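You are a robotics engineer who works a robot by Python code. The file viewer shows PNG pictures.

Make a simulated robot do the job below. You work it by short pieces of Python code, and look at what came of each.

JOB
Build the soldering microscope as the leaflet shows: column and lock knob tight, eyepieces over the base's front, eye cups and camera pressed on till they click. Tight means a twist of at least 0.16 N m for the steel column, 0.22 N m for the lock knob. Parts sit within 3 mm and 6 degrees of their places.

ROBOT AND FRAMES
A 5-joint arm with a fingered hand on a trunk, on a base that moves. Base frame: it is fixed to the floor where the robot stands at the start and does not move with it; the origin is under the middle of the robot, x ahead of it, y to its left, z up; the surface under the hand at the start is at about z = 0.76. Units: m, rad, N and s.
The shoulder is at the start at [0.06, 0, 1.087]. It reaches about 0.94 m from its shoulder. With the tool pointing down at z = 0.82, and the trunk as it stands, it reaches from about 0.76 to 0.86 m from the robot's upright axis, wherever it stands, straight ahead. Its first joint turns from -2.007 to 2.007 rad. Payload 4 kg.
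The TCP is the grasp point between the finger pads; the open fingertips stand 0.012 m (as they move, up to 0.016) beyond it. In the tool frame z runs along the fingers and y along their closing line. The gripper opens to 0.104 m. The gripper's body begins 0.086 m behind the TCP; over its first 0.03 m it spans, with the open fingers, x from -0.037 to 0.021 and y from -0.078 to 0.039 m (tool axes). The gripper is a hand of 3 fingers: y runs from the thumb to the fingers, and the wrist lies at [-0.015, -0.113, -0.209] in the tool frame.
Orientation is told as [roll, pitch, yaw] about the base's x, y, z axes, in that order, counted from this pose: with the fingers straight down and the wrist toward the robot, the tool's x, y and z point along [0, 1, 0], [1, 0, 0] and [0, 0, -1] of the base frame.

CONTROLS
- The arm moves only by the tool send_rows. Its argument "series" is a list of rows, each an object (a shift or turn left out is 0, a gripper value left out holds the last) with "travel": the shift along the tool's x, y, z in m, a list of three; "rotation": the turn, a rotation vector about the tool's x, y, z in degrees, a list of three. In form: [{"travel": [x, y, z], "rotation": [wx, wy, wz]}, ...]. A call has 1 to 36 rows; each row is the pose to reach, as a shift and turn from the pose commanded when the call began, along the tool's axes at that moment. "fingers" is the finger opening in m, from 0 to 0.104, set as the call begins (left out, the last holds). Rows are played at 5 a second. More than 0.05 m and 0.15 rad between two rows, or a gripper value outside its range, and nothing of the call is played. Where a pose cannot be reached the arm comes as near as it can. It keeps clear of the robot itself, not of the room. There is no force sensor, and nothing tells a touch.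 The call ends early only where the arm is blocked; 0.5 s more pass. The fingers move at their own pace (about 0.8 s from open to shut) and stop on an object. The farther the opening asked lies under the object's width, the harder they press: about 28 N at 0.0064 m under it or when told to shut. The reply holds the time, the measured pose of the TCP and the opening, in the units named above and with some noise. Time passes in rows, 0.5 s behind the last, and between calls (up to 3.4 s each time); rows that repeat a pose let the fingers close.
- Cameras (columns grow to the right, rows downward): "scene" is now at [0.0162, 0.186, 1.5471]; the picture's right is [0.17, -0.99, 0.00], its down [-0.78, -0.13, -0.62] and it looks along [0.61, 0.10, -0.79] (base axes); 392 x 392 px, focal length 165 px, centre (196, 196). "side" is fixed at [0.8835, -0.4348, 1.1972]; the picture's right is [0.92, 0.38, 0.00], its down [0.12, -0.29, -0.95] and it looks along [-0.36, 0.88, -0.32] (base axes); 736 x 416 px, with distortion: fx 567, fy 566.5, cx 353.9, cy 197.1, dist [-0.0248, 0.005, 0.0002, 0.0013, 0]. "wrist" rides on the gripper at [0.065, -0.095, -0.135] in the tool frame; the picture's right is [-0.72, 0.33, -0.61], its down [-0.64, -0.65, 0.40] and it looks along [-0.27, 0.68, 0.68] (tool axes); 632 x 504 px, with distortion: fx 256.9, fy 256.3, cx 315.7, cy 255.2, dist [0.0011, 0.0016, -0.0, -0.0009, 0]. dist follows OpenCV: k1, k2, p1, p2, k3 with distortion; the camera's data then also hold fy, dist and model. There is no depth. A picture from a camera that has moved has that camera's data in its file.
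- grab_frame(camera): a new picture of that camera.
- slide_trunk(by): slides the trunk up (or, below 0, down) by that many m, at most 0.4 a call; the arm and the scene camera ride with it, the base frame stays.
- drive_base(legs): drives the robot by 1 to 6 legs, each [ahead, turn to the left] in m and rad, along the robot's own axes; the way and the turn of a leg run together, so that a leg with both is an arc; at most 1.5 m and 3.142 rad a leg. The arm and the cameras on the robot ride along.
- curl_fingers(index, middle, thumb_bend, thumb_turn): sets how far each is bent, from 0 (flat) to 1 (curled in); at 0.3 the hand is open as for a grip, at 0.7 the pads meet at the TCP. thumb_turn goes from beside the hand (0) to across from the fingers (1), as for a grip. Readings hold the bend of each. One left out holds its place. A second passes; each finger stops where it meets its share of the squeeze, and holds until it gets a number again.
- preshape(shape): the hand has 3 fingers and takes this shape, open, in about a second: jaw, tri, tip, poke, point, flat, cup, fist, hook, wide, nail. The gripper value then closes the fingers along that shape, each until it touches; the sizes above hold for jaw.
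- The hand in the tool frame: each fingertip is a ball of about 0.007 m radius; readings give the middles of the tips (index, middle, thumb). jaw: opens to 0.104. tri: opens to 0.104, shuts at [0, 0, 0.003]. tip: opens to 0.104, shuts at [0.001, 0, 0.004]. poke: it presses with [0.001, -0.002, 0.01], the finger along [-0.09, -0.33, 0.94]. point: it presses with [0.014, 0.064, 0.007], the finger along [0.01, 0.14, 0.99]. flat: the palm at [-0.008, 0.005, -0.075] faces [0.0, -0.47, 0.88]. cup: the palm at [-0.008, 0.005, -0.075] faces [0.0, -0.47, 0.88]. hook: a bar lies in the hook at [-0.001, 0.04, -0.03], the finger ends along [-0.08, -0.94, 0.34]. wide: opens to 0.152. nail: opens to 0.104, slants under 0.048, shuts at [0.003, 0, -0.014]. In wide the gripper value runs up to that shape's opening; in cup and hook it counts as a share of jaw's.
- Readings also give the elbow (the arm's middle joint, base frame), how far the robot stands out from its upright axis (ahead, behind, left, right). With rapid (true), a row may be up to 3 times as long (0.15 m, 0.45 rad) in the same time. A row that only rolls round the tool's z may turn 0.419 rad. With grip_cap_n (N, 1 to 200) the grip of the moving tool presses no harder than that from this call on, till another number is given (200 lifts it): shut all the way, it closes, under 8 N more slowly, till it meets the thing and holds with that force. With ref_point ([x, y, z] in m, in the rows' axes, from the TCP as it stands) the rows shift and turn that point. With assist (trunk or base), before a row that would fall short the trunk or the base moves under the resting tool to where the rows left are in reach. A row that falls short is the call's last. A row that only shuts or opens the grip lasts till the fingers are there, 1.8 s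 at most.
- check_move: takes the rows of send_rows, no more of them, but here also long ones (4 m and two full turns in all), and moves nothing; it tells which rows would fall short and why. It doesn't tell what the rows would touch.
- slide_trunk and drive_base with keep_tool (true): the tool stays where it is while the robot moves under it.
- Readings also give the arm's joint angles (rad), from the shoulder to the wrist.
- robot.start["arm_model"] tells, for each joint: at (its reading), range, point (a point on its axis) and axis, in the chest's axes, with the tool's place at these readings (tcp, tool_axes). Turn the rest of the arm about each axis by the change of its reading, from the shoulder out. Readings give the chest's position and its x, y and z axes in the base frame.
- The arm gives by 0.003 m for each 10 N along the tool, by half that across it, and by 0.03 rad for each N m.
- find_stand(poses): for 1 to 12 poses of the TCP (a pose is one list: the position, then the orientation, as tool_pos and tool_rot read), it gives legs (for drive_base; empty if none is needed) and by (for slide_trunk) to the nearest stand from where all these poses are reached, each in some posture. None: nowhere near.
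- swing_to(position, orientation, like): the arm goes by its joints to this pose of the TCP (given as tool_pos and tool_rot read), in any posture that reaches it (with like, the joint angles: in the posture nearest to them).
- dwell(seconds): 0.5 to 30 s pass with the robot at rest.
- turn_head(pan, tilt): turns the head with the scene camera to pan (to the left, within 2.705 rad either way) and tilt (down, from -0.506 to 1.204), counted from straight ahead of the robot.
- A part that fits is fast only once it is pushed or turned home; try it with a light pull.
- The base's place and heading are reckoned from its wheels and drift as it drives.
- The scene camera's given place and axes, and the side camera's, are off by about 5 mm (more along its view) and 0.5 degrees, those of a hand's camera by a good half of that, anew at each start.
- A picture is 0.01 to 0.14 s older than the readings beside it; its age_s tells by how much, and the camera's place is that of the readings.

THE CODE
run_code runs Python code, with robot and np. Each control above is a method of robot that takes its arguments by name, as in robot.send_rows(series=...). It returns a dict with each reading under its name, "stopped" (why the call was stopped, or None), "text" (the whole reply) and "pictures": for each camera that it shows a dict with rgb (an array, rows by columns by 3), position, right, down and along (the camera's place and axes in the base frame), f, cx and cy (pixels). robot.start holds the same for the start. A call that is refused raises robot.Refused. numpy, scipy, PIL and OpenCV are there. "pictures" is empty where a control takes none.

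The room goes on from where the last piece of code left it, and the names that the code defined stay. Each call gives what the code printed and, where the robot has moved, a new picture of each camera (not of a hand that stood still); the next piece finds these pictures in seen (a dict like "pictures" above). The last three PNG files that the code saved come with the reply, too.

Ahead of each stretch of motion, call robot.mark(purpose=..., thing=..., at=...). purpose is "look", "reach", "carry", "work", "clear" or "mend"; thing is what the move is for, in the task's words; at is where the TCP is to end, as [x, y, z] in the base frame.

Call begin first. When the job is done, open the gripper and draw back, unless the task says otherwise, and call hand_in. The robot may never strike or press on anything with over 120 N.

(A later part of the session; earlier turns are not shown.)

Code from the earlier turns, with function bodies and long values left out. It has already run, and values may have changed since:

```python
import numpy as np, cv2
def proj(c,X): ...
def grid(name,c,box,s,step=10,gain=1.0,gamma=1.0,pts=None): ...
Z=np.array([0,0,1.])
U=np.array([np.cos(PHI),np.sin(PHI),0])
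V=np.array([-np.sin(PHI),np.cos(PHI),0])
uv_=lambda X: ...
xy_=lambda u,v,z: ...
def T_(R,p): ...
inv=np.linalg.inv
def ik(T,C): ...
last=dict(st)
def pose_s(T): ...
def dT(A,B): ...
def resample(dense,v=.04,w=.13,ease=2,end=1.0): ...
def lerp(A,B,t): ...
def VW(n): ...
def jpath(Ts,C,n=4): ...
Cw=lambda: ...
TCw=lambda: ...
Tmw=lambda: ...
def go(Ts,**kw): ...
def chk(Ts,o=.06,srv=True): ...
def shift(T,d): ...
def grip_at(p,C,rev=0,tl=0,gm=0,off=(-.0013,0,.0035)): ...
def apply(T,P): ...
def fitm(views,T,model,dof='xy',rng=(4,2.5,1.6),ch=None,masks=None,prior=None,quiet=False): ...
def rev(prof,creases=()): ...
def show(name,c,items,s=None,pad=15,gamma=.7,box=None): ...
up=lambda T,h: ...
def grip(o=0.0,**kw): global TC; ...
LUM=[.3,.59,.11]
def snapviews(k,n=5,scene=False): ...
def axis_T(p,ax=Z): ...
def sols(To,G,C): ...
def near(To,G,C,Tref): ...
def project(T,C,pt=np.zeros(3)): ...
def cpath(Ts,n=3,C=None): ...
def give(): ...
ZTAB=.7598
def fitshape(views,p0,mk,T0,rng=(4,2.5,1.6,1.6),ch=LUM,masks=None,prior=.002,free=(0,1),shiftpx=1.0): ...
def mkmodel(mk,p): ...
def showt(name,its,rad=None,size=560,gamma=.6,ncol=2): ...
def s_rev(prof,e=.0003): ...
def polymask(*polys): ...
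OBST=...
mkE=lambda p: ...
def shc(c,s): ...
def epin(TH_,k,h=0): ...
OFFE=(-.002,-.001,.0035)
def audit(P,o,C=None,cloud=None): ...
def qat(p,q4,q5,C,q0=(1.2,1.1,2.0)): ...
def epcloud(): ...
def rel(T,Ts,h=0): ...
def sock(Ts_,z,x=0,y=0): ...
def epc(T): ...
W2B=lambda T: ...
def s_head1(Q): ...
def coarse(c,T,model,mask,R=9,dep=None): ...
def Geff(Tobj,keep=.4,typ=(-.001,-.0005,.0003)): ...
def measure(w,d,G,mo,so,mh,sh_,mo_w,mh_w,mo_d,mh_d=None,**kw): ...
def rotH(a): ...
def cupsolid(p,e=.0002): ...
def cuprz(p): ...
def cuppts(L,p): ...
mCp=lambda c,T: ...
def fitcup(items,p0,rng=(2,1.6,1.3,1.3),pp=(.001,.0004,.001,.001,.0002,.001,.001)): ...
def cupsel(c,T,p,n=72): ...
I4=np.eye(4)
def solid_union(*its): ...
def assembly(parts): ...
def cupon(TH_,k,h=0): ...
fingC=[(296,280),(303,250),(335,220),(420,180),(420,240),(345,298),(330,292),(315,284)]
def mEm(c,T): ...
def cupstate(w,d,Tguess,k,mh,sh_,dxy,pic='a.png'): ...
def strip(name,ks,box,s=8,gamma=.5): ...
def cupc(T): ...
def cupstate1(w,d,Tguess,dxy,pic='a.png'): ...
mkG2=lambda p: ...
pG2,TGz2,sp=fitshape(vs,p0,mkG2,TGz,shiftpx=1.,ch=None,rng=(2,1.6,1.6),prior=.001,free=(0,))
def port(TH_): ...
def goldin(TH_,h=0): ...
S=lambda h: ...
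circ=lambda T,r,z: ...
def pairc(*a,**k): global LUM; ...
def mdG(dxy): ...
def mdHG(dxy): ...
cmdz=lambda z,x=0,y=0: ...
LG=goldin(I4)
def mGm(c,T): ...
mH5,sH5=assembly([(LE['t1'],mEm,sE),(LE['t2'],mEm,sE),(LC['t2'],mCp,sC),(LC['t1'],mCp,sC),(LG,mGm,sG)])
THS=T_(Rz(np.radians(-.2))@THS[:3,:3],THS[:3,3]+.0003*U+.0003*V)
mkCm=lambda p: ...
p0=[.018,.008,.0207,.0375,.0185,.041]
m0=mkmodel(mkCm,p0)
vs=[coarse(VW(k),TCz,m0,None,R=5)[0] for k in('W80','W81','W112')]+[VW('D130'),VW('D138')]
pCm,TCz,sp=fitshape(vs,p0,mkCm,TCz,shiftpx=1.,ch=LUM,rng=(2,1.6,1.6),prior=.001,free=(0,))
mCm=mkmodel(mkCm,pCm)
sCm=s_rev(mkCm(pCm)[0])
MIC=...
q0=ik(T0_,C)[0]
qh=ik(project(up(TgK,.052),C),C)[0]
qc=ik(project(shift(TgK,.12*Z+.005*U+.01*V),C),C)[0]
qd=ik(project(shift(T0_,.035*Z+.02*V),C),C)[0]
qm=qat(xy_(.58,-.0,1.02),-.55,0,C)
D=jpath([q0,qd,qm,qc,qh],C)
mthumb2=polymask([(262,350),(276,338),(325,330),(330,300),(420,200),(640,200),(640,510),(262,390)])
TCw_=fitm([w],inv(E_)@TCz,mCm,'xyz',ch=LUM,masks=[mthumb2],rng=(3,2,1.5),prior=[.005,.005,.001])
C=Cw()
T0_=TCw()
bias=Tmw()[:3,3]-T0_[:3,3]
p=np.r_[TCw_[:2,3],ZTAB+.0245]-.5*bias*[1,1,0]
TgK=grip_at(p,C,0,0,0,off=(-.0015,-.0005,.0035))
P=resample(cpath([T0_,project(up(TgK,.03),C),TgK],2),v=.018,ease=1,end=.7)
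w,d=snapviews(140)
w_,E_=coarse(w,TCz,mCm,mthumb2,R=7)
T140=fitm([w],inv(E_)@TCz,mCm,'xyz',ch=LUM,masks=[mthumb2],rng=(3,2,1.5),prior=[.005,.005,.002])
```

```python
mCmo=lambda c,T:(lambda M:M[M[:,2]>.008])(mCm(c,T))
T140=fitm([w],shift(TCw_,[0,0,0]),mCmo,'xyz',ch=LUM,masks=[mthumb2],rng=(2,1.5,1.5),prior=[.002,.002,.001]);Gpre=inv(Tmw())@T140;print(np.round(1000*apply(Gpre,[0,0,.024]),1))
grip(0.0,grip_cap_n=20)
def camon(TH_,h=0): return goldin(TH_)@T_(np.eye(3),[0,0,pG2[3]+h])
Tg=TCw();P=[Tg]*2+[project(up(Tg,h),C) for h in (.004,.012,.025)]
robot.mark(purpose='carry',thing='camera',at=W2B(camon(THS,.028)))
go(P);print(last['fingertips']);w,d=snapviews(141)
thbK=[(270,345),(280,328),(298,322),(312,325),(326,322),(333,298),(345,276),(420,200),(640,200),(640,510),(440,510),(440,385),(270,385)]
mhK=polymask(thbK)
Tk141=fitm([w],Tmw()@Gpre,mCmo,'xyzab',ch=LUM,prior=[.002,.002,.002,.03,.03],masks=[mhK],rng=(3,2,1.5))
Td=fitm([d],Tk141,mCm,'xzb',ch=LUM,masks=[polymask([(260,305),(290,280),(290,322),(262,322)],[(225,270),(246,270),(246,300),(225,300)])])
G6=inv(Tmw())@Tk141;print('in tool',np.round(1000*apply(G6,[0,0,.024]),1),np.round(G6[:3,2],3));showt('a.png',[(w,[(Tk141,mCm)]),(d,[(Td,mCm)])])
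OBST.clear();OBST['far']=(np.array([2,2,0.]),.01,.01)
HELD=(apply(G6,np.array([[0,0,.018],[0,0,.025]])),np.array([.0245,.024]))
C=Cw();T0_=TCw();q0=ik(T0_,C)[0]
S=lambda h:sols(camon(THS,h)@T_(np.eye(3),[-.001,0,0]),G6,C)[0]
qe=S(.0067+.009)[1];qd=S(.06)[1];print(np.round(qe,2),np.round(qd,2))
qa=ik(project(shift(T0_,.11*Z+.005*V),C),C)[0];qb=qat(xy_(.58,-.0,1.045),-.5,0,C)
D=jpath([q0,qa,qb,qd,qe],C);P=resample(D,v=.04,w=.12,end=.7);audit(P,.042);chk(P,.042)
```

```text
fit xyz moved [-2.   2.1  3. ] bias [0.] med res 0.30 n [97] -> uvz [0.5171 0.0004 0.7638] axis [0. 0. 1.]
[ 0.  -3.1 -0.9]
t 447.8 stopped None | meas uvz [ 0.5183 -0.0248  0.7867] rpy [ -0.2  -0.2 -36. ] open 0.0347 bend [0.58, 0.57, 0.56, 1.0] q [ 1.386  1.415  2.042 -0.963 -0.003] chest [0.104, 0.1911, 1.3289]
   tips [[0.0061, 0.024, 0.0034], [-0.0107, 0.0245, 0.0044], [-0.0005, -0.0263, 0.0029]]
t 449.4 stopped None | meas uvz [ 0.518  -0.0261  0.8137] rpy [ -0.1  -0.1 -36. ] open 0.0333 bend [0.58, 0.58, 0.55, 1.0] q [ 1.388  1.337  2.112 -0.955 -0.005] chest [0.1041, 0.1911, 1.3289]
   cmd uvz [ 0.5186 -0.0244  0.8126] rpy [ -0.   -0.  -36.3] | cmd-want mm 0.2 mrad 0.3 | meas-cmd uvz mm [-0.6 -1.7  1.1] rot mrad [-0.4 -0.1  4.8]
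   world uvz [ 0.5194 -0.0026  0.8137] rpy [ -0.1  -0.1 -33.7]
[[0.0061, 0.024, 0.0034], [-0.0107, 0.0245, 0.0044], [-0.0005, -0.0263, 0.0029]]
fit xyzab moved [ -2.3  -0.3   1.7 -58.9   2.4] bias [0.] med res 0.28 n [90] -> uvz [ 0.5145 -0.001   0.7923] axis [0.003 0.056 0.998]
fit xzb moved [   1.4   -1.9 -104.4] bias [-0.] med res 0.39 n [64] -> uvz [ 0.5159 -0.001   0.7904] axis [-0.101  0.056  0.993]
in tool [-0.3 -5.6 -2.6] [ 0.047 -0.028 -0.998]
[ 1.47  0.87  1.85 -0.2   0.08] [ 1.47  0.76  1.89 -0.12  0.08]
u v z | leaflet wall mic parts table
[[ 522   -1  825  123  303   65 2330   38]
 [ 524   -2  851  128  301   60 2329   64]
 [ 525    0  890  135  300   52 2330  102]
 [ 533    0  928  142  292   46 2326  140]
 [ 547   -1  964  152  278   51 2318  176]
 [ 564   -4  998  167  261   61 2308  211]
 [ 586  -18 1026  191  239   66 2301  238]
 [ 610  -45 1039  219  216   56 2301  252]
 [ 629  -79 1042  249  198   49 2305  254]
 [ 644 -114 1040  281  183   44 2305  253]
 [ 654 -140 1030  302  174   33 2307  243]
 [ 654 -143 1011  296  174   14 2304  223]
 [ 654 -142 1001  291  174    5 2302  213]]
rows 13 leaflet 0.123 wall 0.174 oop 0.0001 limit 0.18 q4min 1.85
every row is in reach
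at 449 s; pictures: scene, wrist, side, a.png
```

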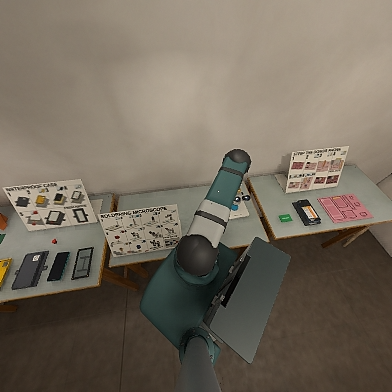

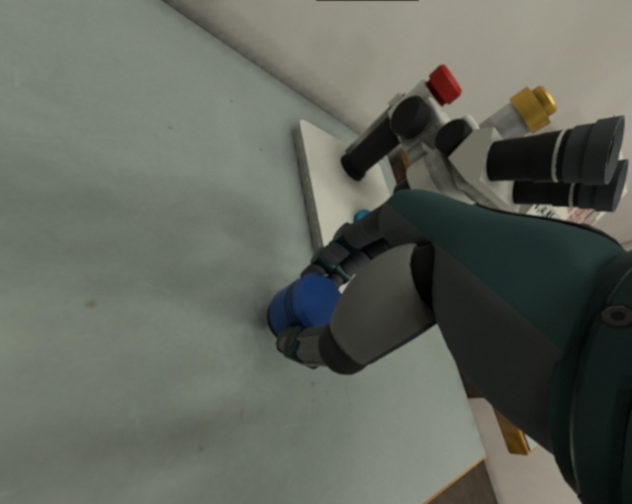

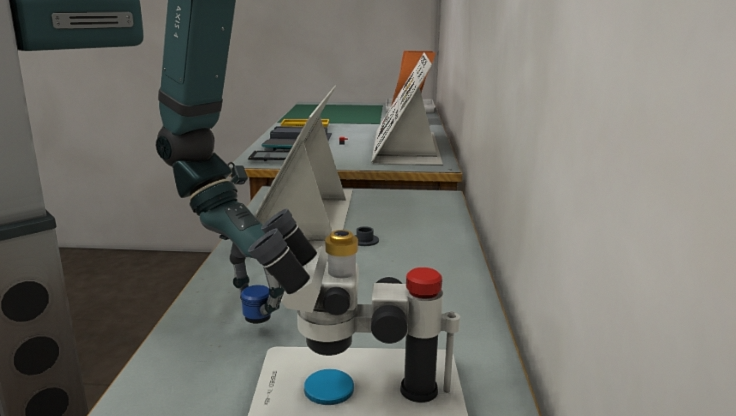

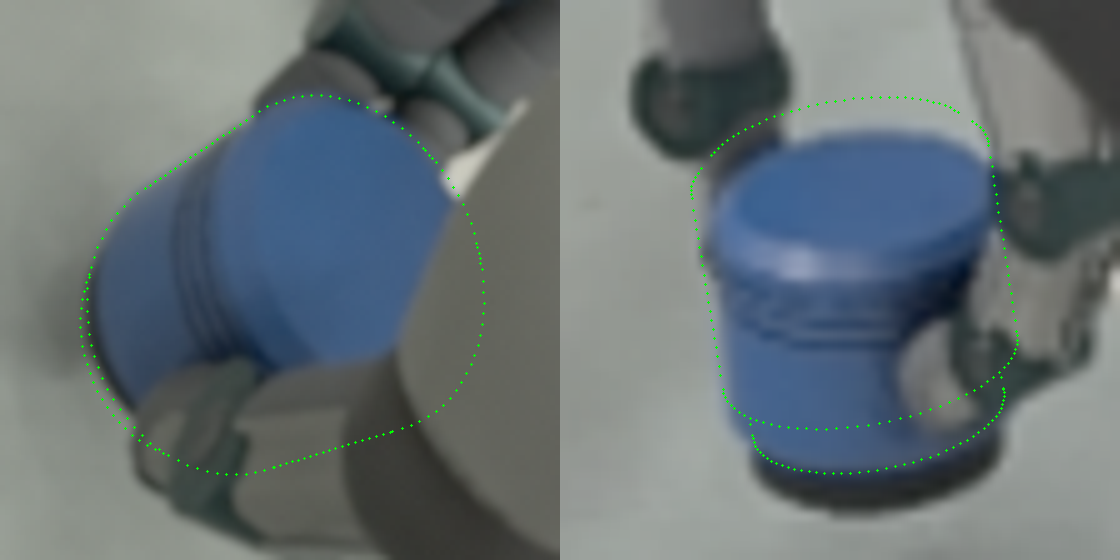

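```python
BL=(-.8,-.2,1.0)
mBl=rev([(pCm[2],pCm[1]),(pCm[2],pCm[3]),(pCm[4],pCm[5])],[])
Tk0=Tmw()@inv(inv(Tmw())@I4)@I4 if False else axis_T(apply(Tmw(),[-.002,-.001,.003])-.024*Z)
mdK=polymask([(260,305),(290,280),(290,320),(262,320)],[(225,270),(246,270),(246,296),(225,300)])
Td=fitm([d],Tk0,mBl,'xzb',ch=BL,masks=[mdK],rng=(4,3,2,1.5),prior=[.004,.004,.05])
Tk141=fitm([w],Tk0,mBl,'xyzab',ch=BL,prior=[.002,.002,.0015,.03,.03],masks=[mhK],rng=(3,2,1.5))
G6=inv(Tmw())@Tk141;print('in tool',np.round(1000*apply(G6,[0,0,.024]),1),np.round(G6[:3,2],3));showt('a.png',[(w,[(Tk141,mCm)]),(d,[(Td,mCm)])],size=700)
```

```text
fit xzb moved [-1.1 -0.1  4.5] bias [-0.] med res 0.11 n [73] -> uvz [ 0.5164 -0.0037  0.7865] axis [0.004 0.    1.   ]
fit xyzab moved [ -0.2  -1.    0.2 -11.4   6.6] bias [0.] med res 0.18 n [68] -> uvz [ 0.5172 -0.0046  0.7869] axis [0.007 0.011 1.   ]
in tool [-2.6 -0.7  2.8] [ 0.012  0.    -1.   ]
at 449 s; pictures: a.png
```

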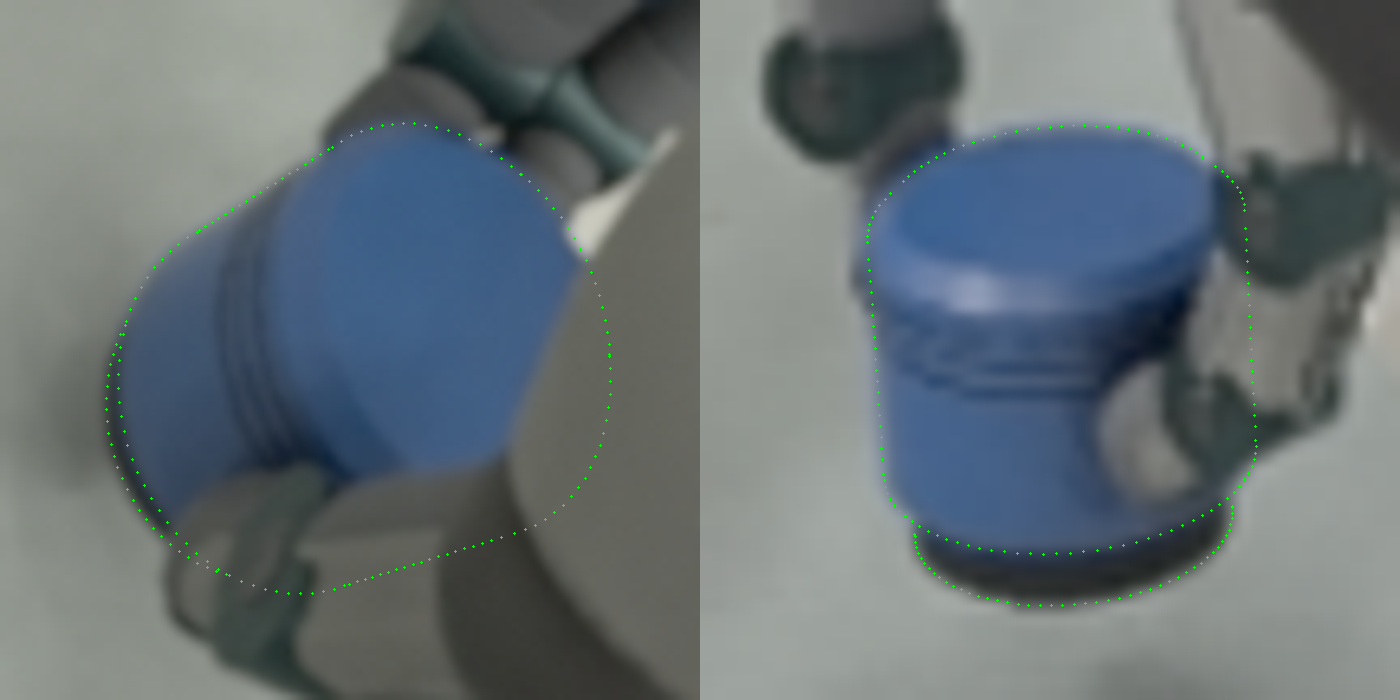

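```python
mCs=rev(mkCm(pCm)[0],[])
HELD=(apply(G6,np.array([[0,0,.018],[0,0,.025]])),np.array([.0245,.024]))
S=lambda h:sols(camon(THS,h)@T_(np.eye(3),[-.001,0,0]),G6,C)[0]
qe=S(.0067+.009)[1];qd=S(.06)[1]
D=jpath([q0,qa,qb,qd,qe],C);P=resample(D,v=.04,w=.12,end=.7);audit(P[5:],.042);chk(P,.042)
go(P);print(last['fingertips']);w,d=snapviews(142)
Tw_=fitm([w],Tmw()@G6,mBl,'xyzab',ch=BL,prior=[.002,.002,.0015,.03,.03],masks=[mhK],rng=(3,2,1.5));Gx=inv(Tmw())@Tw_;print('in tool',np.round(1000*apply(Gx,[0,0,.024]),1),np.round(Gx[:3,2],3))
show('a.png',w,[(Tw_,mCs),(THS,mH5)],box=(180,250,400,480),s=4)
show('b.png',d,[(Tw_,mCs),(THS,mH5)],box=(280,150,400,280),s=7)
```

```text
u v z | leaflet wall mic parts table
[[ 563   -3  997  166  262   60 2309  204]
 [ 584  -16 1026  189  241   61 2302  233]
 [ 607  -42 1041  216  218   53 2300  248]
 [ 626  -75 1045  244  200   47 2306  252]
 [ 642 -110 1045  274  185   44 2307  252]
 [ 651 -135 1036  293  175   33 2309  243]
 [ 652 -138 1016  286  175   14 2306  223]
 [ 652 -137 1006  281  175    5 2304  213]]
rows 13 leaflet 0.123 wall 0.175 oop 0.0001 limit 0.18 q4min 1.89
every row is in reach
t 452.4 stopped None | meas uvz [ 0.6435 -0.1686  1.0059] rpy [  0.5  -0.  -41.1] open 0.0328 bend [0.58, 0.58, 0.55, 1.0] q [ 1.459  0.848  1.888 -0.244  0.016] chest [0.1041, 0.191, 1.329]
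   cmd uvz [ 0.6449 -0.1663  1.0064] rpy [  0.7   0.  -41.3] | cmd-want mm 0.1 mrad 0.7 | meas-cmd uvz mm [-1.4 -2.3 -0.5] rot mrad [-2.8  1.8  3.7]
   world uvz [ 0.6506 -0.1399  1.0059] rpy [  0.5  -0.  -38.8]
[[0.0064, 0.0228, 0.0048], [-0.0109, 0.0238, 0.0039], [-0.0005, -0.0263, 0.0029]]
fit xyzab moved [ -2.    1.8   3.6 -63.6  -4.6] bias [0.] med res 0.15 n [67] -> uvz [ 0.6464 -0.1397  0.9827] axis [-0.003  0.066  0.998]
in tool [-1.3 -4.4 -0.8] [ 0.059 -0.043 -0.997]
a.png box (180, 250, 400, 480) s 4
b.png box (280, 150, 400, 280) s 7
at 452 s; pictures: scene, wrist, side, a.png, b.png
```

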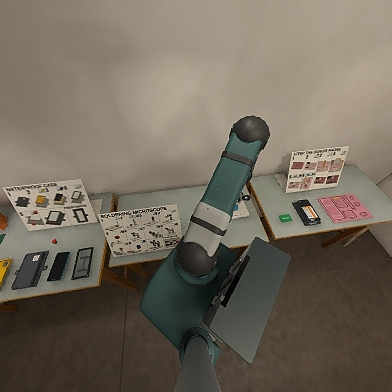

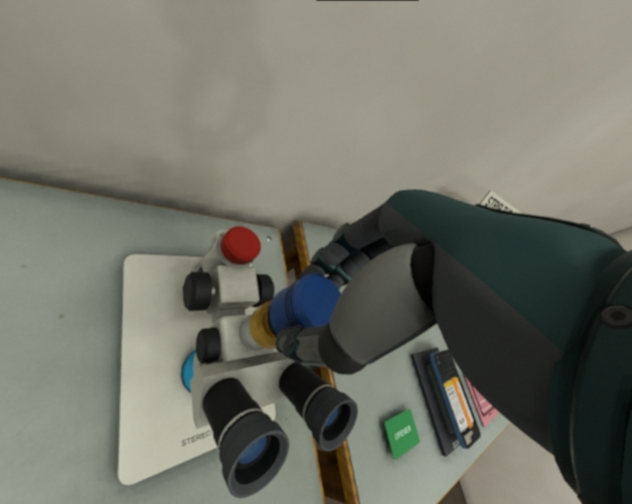

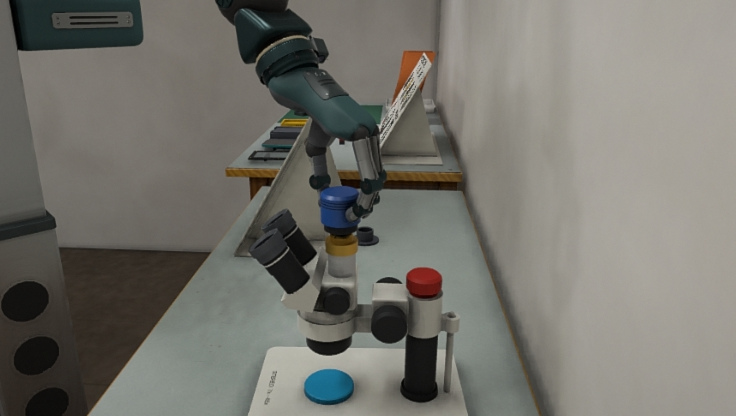

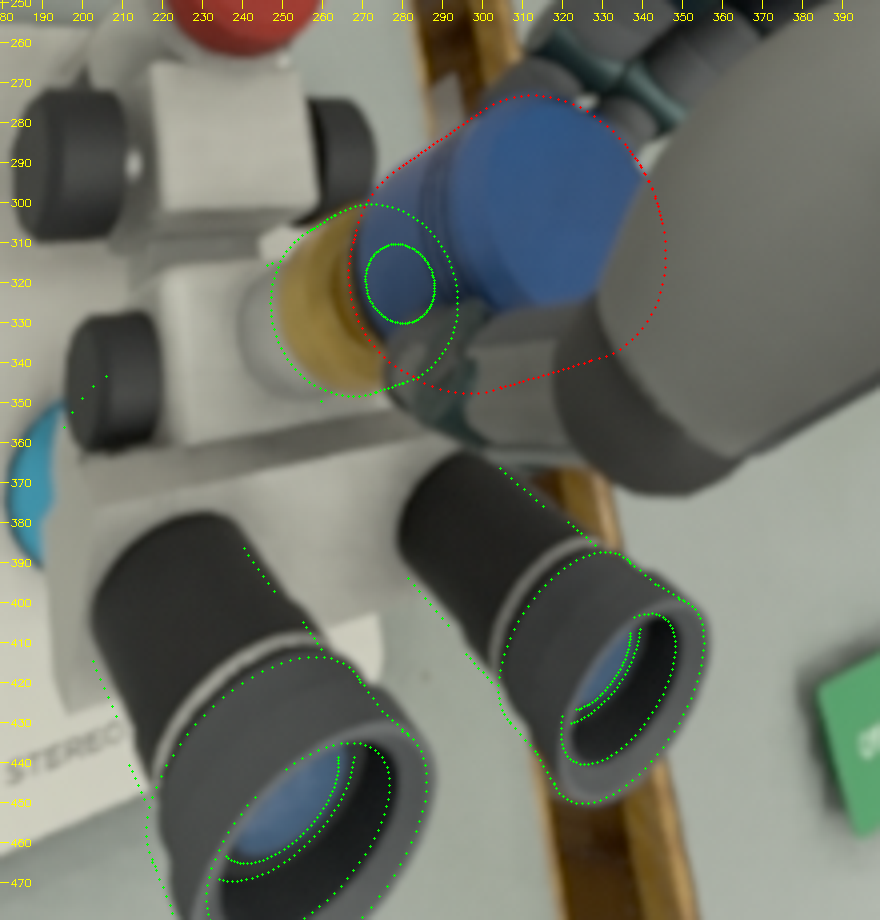

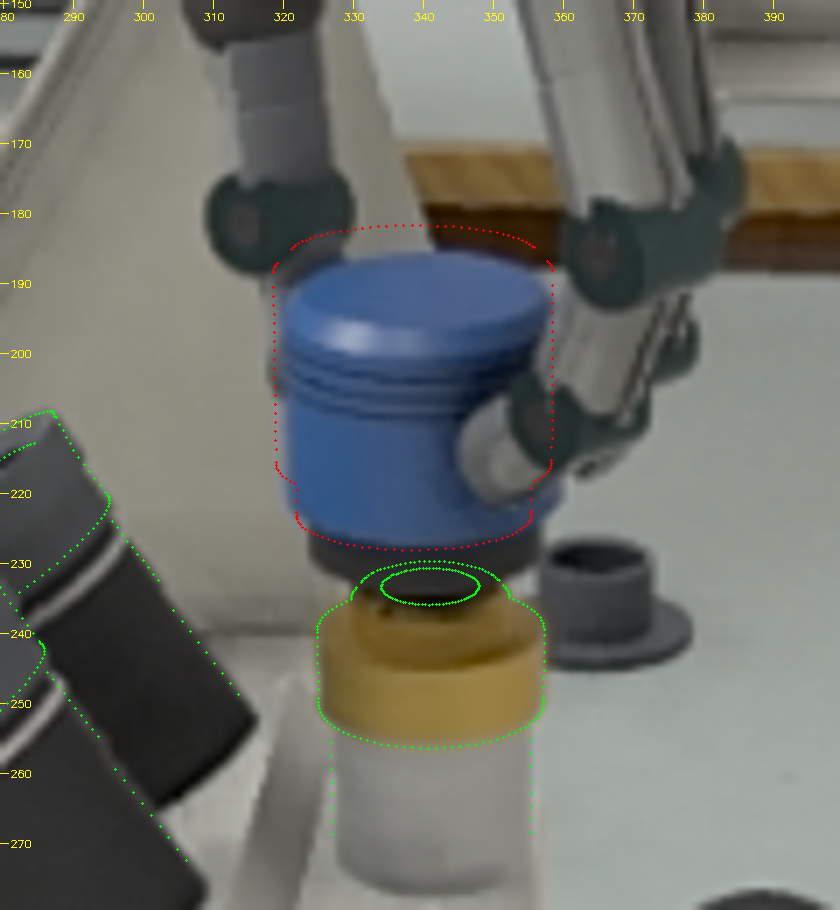

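```python
def mdKk(dxy): return polymask(np.array([(343,210),(352,203),(355,190),(358,175),(385,175),(385,220),(352,224),(345,221)])+dxy,np.array([(305,170),(332,170),(331,186),(322,192),(321,208),(305,208)])+dxy)
mhHK=polymask(fingC,thbK)
w_,E_=coarse(w,THS,mH5,polymask(fingC,thbK,[(264,310),(290,270),(345,270),(345,345),(264,345)]),R=5)
Tk142,H142,E142=pairc(w_,d,shift(E_@Tmw()@G6,[0,0,-.0005]),mCs,sCm,THS,mH5,sH5,mhK,mhHK,mdKk([0,0]),None,rng=(3,2.5,1.8,1.5),po=(.002,.002,.002,.02,.02,.02),ph=(.001,.001,.001,.003,.003,.01));rel(Tk142,camon(H142));
Gx2=inv(E142@E_@Tmw())@Tk142;print('in tool',np.round(1000*apply(Gx2,[0,0,.024]),1),np.round(Gx2[:3,2],3))
```

```text
coarse px 2.0 -1.0 cam moves [-0.4  1.  -1.1]
pair: cam [ 0.1  0.4  0.6  0.1 -1.7  4.6] obj [ 0.1 -0.3  0.5 21.8  3.9  0. ] head [0.2 0.3 0.3 1.8 0.3 1.8] bias [0.04 0.1 ] res [(69, 0.14), (83, 0.09), (593, 0.13), (526, 0.12)]
barrel vs ring [  0.8   2.5 -44. ] axis [ 0.    -0.002  1.   ] yaw 181.0
   in socket frame mm [ 0.8  1.6 13.8] tilt [-0.005  0.018]
in tool [-3.2 -0.3  3.4] [-0.001  0.018 -1.   ]
at 452 s; pictures: a.png
```

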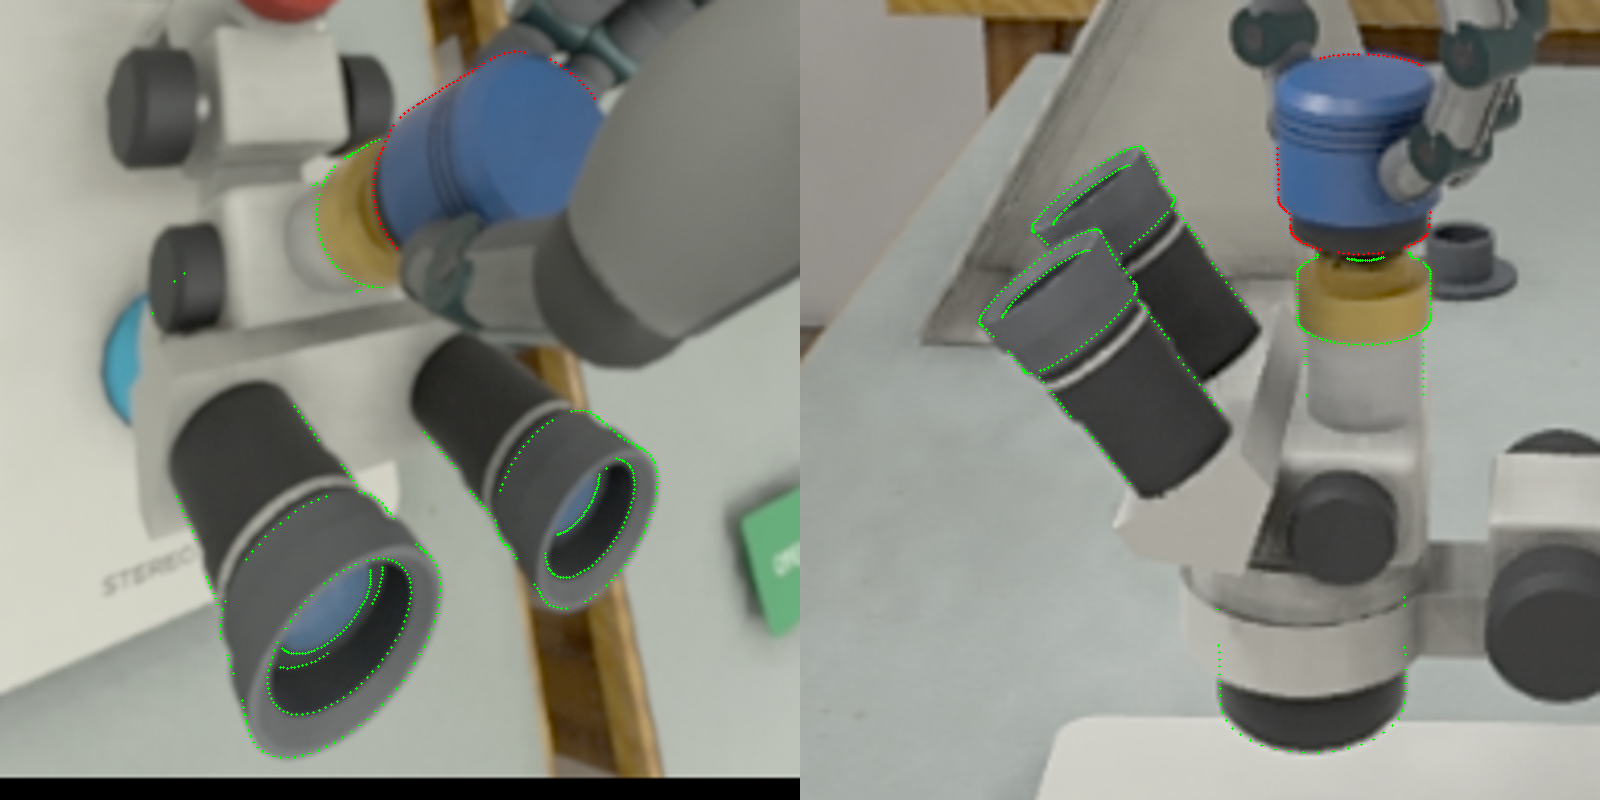

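```python
T0_=TCw();Gc=Geff(Tk142,keep=.9);Ts_=camon(H142);G6=Gx2.copy()
Tn=near(sock(Ts_,.0085),Gc,C,T0_);print(np.round(1000*uv_(Tn[:3,3]-T0_[:3,3]),1),dT(Tn,T0_))
go([project(lerp(T0_,Tn,t),C) for t in (.55,1)]);print(last['fingertips'])
w,d=snapviews(143)
def camstate(w,d,Tguess,dxy,Hp,pic='a.png'):
    w_,E_=coarse(w,Hp,mH5,polymask(fingC,thbK,[(264,310),(290,270),(345,270),(345,345),(264,345)]),R=5)
    Tg_=shift(E_@Tmw()@G6,[0,0,0]) if Tguess is None else Tguess
    T,H,E=pairc(w_,d,Tg_,mCs,sCm,Hp,mH5,sH5,mhK,mhHK,mdKk(dxy),None,rng=(3,2.5,1.8,1.5),po=(.002,.002,.002,.02,.02,.02),ph=(.0007,.0005,.0007,.002,.002,.005),pic=pic);rel(T,camon(H))
    Gx=inv(E@E_@Tmw())@T;print('in tool',np.round(1000*apply(Gx,[0,0,.024]),1),np.round(Gx[:3,2],3));return T,H
Tk143,H143=camstate(w,d,None,[1,4],H142)
```

```text
[ 0.5  2.  -5.4] (np.float64(0.005829605510043802), 0.025680605765127575)
t 453.3 stopped None | meas uvz [ 0.6443 -0.165   1.001 ] rpy [  0.2  -0.8 -40.4] open 0.0328 bend [0.58, 0.58, 0.55, 1.0] q [ 1.456  0.859  1.897 -0.276  0.005] chest [0.104, 0.1911, 1.329]
   cmd uvz [ 0.6455 -0.1643  1.0009] rpy [  0.1  -0.9 -40.3] | cmd-want mm 0.0 mrad 0.1 | meas-cmd uvz mm [-1.1 -0.7  0.1] rot mrad [ 2.3 -0.7 -1.9]
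   world uvz [ 0.6512 -0.1363  1.001 ] rpy [  0.2  -0.8 -38.1]
[[0.0064, 0.0228, 0.0048], [-0.0109, 0.0238, 0.0039], [-0.0005, -0.0263, 0.0029]]
coarse px -0.5 -0.5 cam moves [-0.4 -0.3  0.1]
pair: cam [-0.2  0.6  0.2 -1.1 -1.7  5.7] obj [ 0.1  0.1 -0.3 26.6  8.4  0.1] head [ 0.  -0.   0.   1.1  0.2 -0.4] bias [0.02 0.19] res [(67, 0.18), (83, 0.33), (571, 0.14), (469, 0.13)]
barrel vs ring [  0.8   2.5 -44. ] axis [ 0.001 -0.003  1.   ] yaw 181.0
   in socket frame mm [ 0.1 -0.7  9.3] tilt [-0.007  0.031]
in tool [-3.4  0.2  3.8] [-0.017  0.043 -0.999]
at 453 s; pictures: scene, wrist, side, a.png
```

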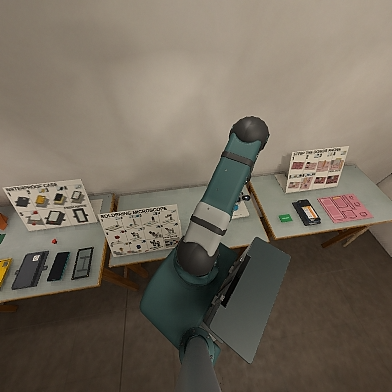

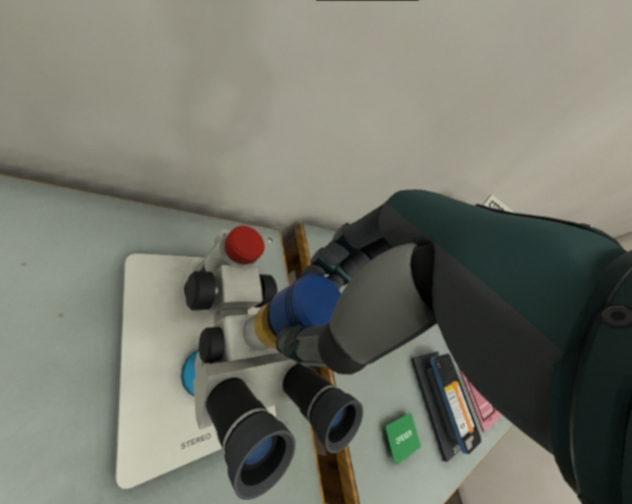

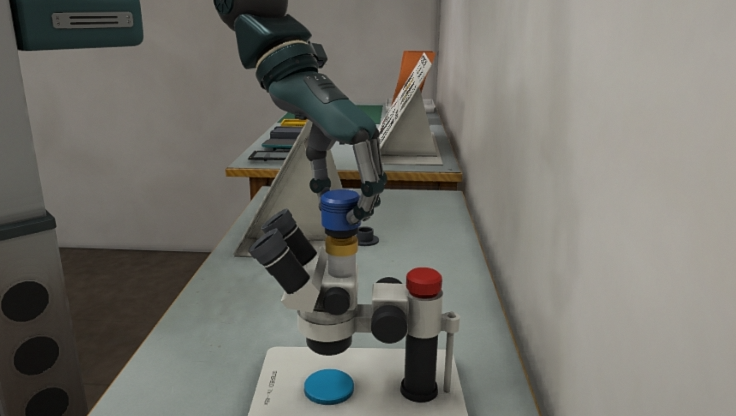

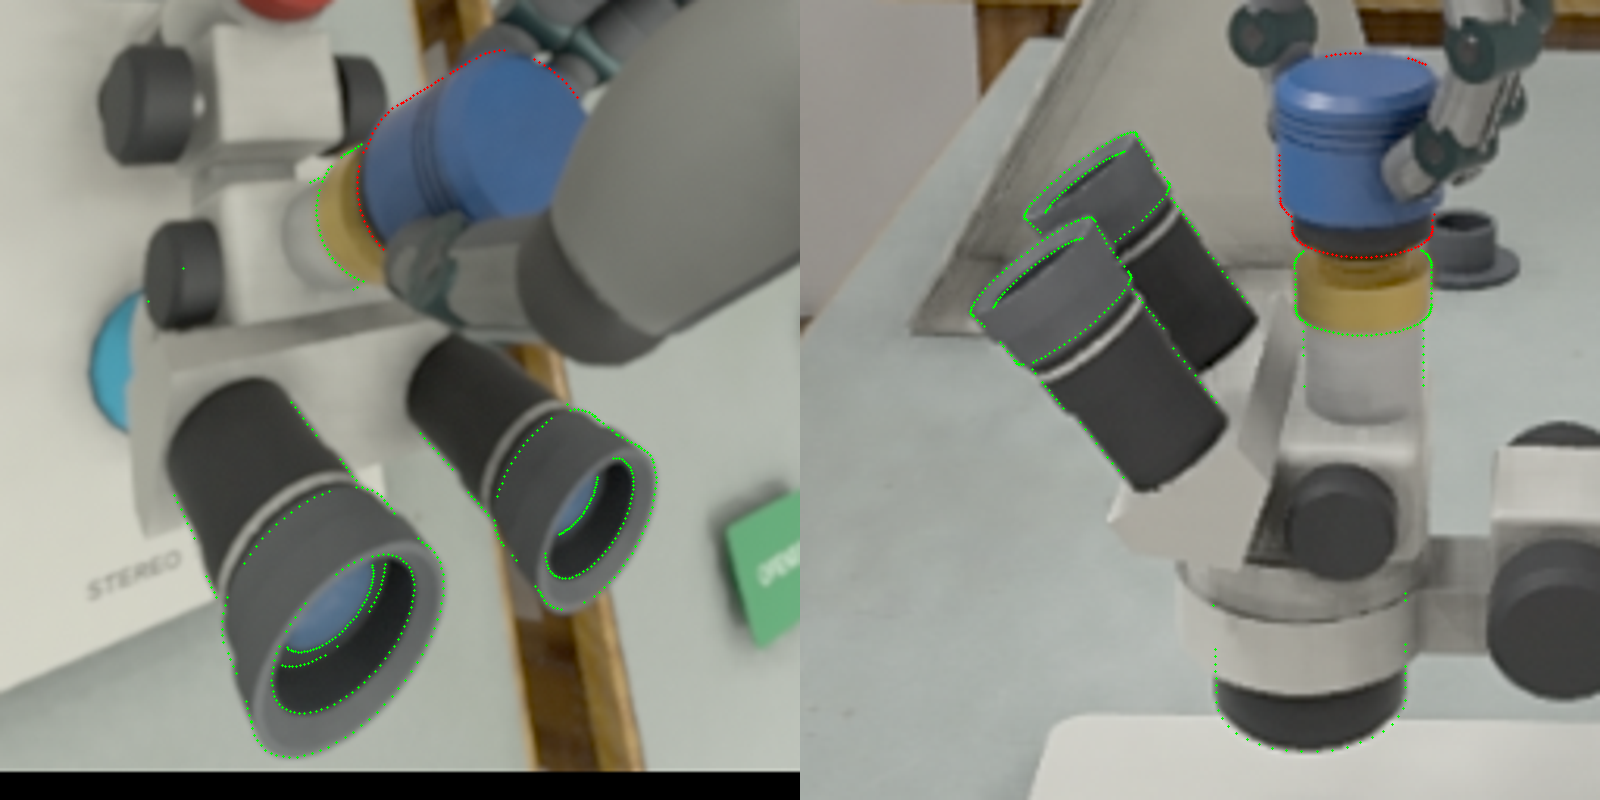

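```python
T0_=TCw();Ts_=camon(H143)
dn=lambda z:project(shift(T0_,(z-.0093)*Z-.0002*V),C)
robot.mark(purpose='work',thing='camera',at=W2B(dn(0)))
go([dn(z) for z in (.007,.004,.0015,-.001)]);give();w,d=snapviews(144)
Tk144,H144=camstate(w,d,None,[1,12],H142)
strip('b.png',['D143','D144'],(310,185,380,270),9)
```

```text
t 454.5 stopped None | meas uvz [ 0.6456 -0.1661  0.9914] rpy [  0.2  -0.9 -40.3] open 0.0328 bend [0.58, 0.58, 0.55, 1.0] q [ 1.456  0.885  1.885 -0.29   0.003] chest [0.1039, 0.1913, 1.329]
   cmd uvz [ 0.6454 -0.1647  0.9906] rpy [  0.1  -0.9 -40.3] | cmd-want mm 0.3 mrad 0.1 | meas-cmd uvz mm [ 0.2 -1.4  0.8] rot mrad [ 1.1 -1.1 -0.7]
   world uvz [ 0.6525 -0.1373  0.9914] rpy [  0.2  -0.9 -38. ]
   give: joints mrad [ 1.  1. -3.  1.  0.] rot [ 1.1 -1.1 -0.7] tips [[0.0064, 0.0228, 0.0048], [-0.0113, 0.0232, 0.0032], [-0.0005, -0.0263, 0.0029]]
coarse px -0.5 -3.0 cam moves [-1.8 -0.5 -0.6]
pair: cam [ 0.2  0.9 -0.  -3.2  1.7  6.9] obj [0.1 1.1 0.8 1.6 7.3 0.2] head [-0.  -0.1 -0.1  1.8  0.1 -1.7] bias [0.   0.03] res [(68, 0.2), (92, 0.11), (521, 0.13), (451, 0.13)]
barrel vs ring [  0.7   2.5 -44.1] axis [ 0.    -0.004  1.   ] yaw 180.9
   in socket frame mm [ 0.2 -0.1  0.3] tilt [-0.006  0.004]
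in tool [-2.9 -0.5  2.6] [-0.002  0.026 -1.   ]
at 455 s; pictures: scene, wrist, side, a.png, b.png
```

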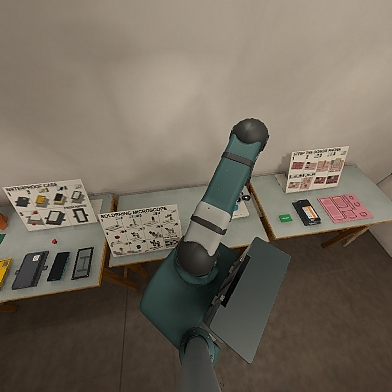

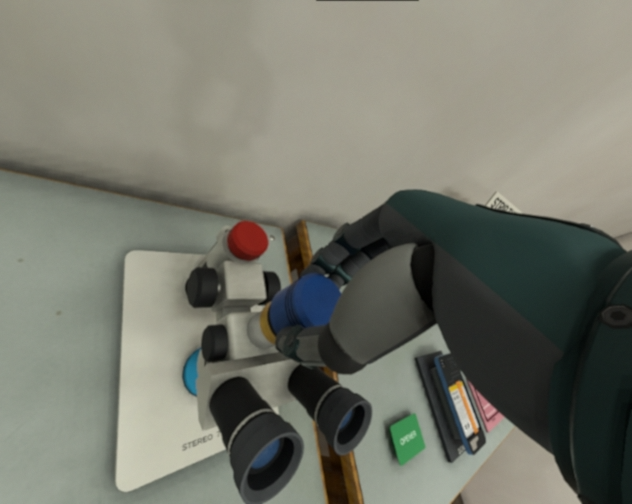

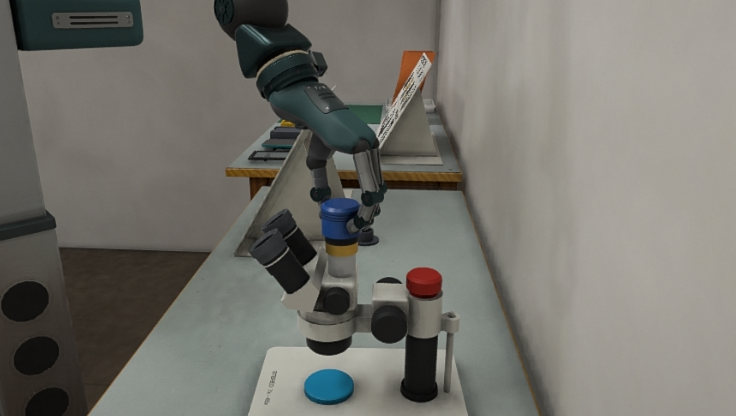

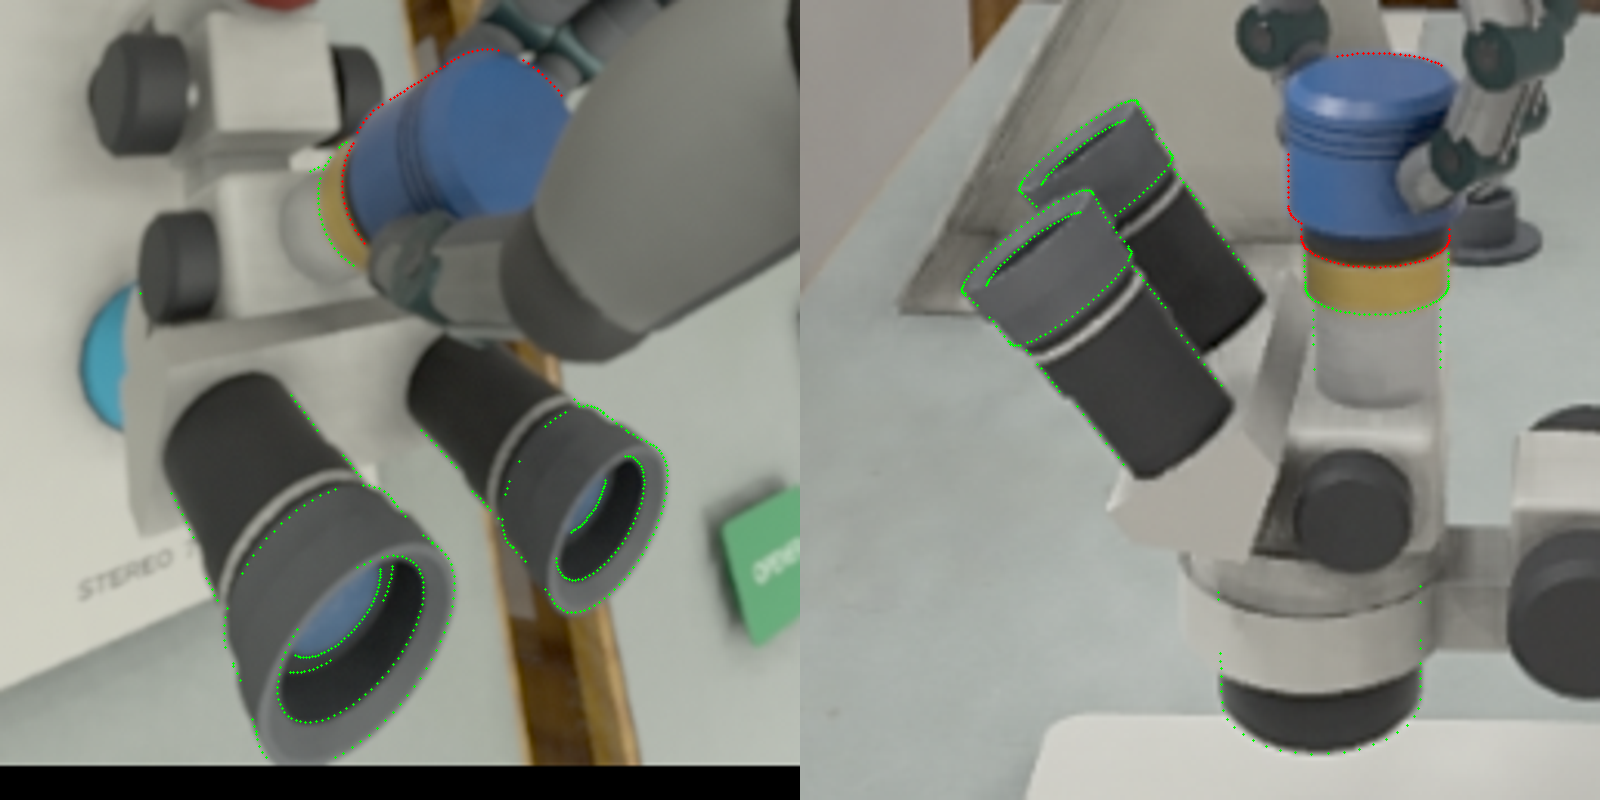

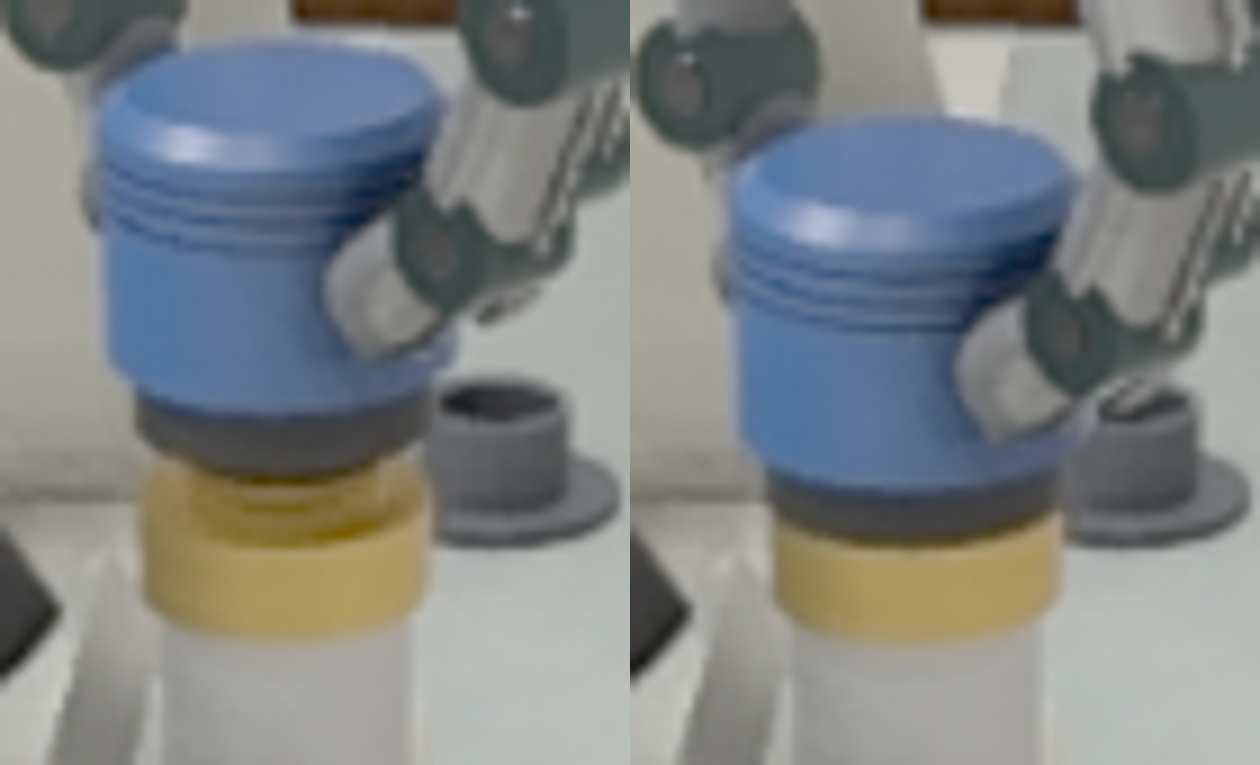

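```python
import inspect
print(np.round(TCw(),4)); print(np.round(dn(-.001),4))
```

```text
[[ 0.3332  0.9427  0.0151  0.6617]
 [ 0.9429 -0.3332 -0.0032  0.078 ]
 [ 0.002   0.0153 -0.9999  0.9906]
 [ 0.      0.      0.      1.    ]]
[[ 0.3332  0.9427  0.015   0.6617]
 [ 0.9428 -0.3332 -0.0032  0.0783]
 [ 0.0019  0.0152 -0.9999  0.9906]
 [ 0.      0.      0.      1.    ]]
at 455 s; pictures: none, as the robot has not moved
```

```python
robot.mark(purpose='work',thing='camera',at=W2B(dn(-.007)))
go([dn(z) for z in (-.003,-.005,-.007)]);give()
w,d=snapviews(145)
strip('b.png',['D144','D145'],(310,165,380,270),8)
print(last['opening'] if 'opening' in last else last.keys())
```

```text
t 455.3 stopped None | meas uvz [ 0.6452 -0.1656  0.992 ] rpy [  0.3  -1.1 -40.4] open 0.0327 bend [0.58, 0.58, 0.55, 1.0] q [ 1.456  0.89   1.881 -0.291  0.005] chest [0.1035, 0.1901, 1.3286]
   cmd uvz [ 0.6456 -0.1641  0.9847] rpy [  0.1  -0.9 -40.3] | cmd-want mm 0.4 mrad 0.1 | meas-cmd uvz mm [-0.4 -1.5  7.3] rot mrad [ 0.1 -4.6 -2. ]
   world uvz [ 0.6521 -0.1369  0.992 ] rpy [  0.3  -1.1 -38.1]
   give: joints mrad [ 3. -9. -1. 10.  1.] rot [ 0.1 -4.6 -2. ] tips [[0.0064, 0.0228, 0.0048], [-0.0113, 0.0232, 0.0032], [-0.0005, -0.0263, 0.0029]]
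0.0327
at 455 s; pictures: scene, wrist, side, b.png
```

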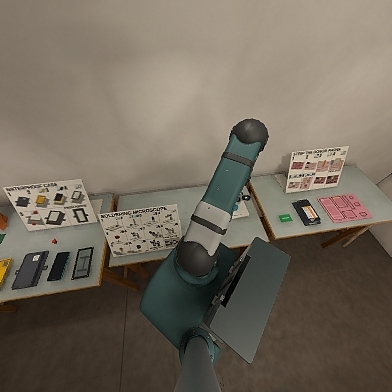

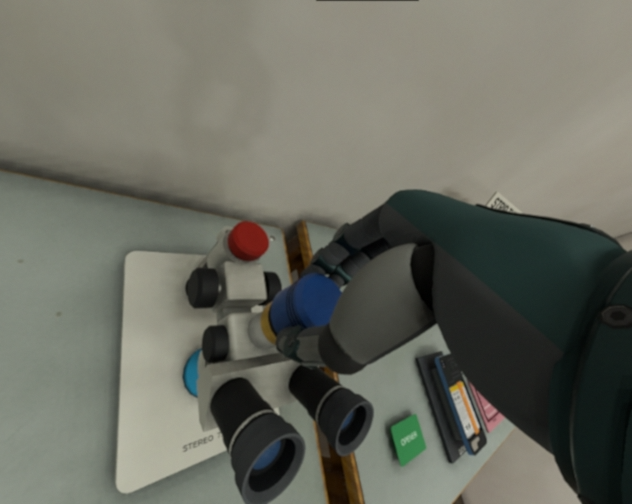

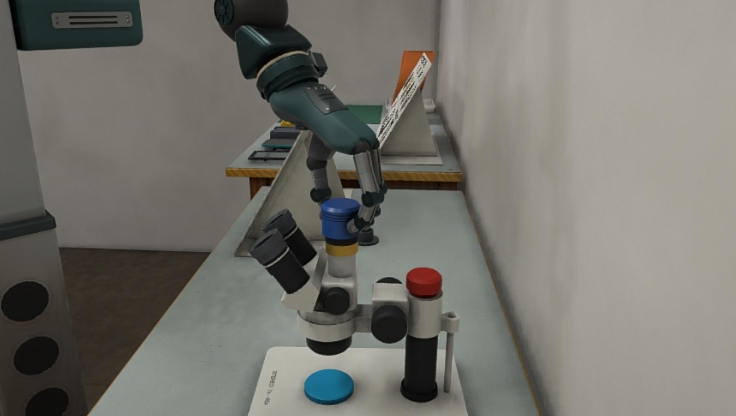

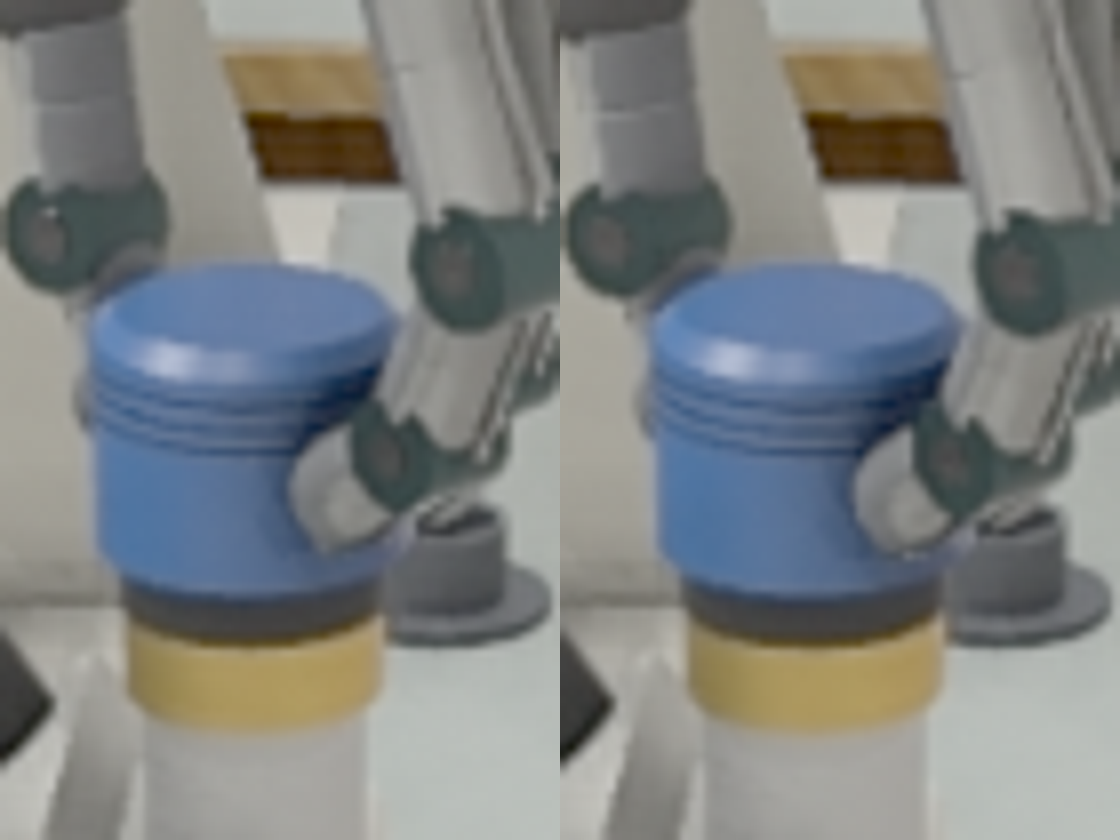

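```python
robot.mark(purpose='work',thing='camera',at=W2B(dn(.0035)))
go([dn(z) for z in (-.002,.0015,.0035)]);give()
w,d=snapviews(146)
strip('b.png',['D145','D146'],(310,175,380,280),8)
```

```text
t 456.2 stopped None | meas uvz [ 0.6456 -0.1652  0.9949] rpy [  0.3  -0.9 -40.4] open 0.0327 bend [0.58, 0.58, 0.55, 1.0] q [ 1.454  0.876  1.89  -0.286  0.007] chest [0.1044, 0.1898, 1.3302]
   cmd uvz [ 0.6454 -0.1648  0.9951] rpy [  0.1  -0.9 -40.3] | cmd-want mm 0.3 mrad 0.3 | meas-cmd uvz mm [ 0.1 -0.5 -0.2] rot mrad [ 1.9 -3.4 -1.9]
   world uvz [ 0.6525 -0.1364  0.9949] rpy [  0.3  -0.9 -38.1]
   give: joints mrad [-1.  3. -2. -2.  4.] rot [ 1.9 -3.4 -1.9] tips [[0.0064, 0.0228, 0.0048], [-0.0113, 0.0232, 0.0032], [-0.0005, -0.0263, 0.0029]]
at 456 s; pictures: scene, wrist, side, b.png
```

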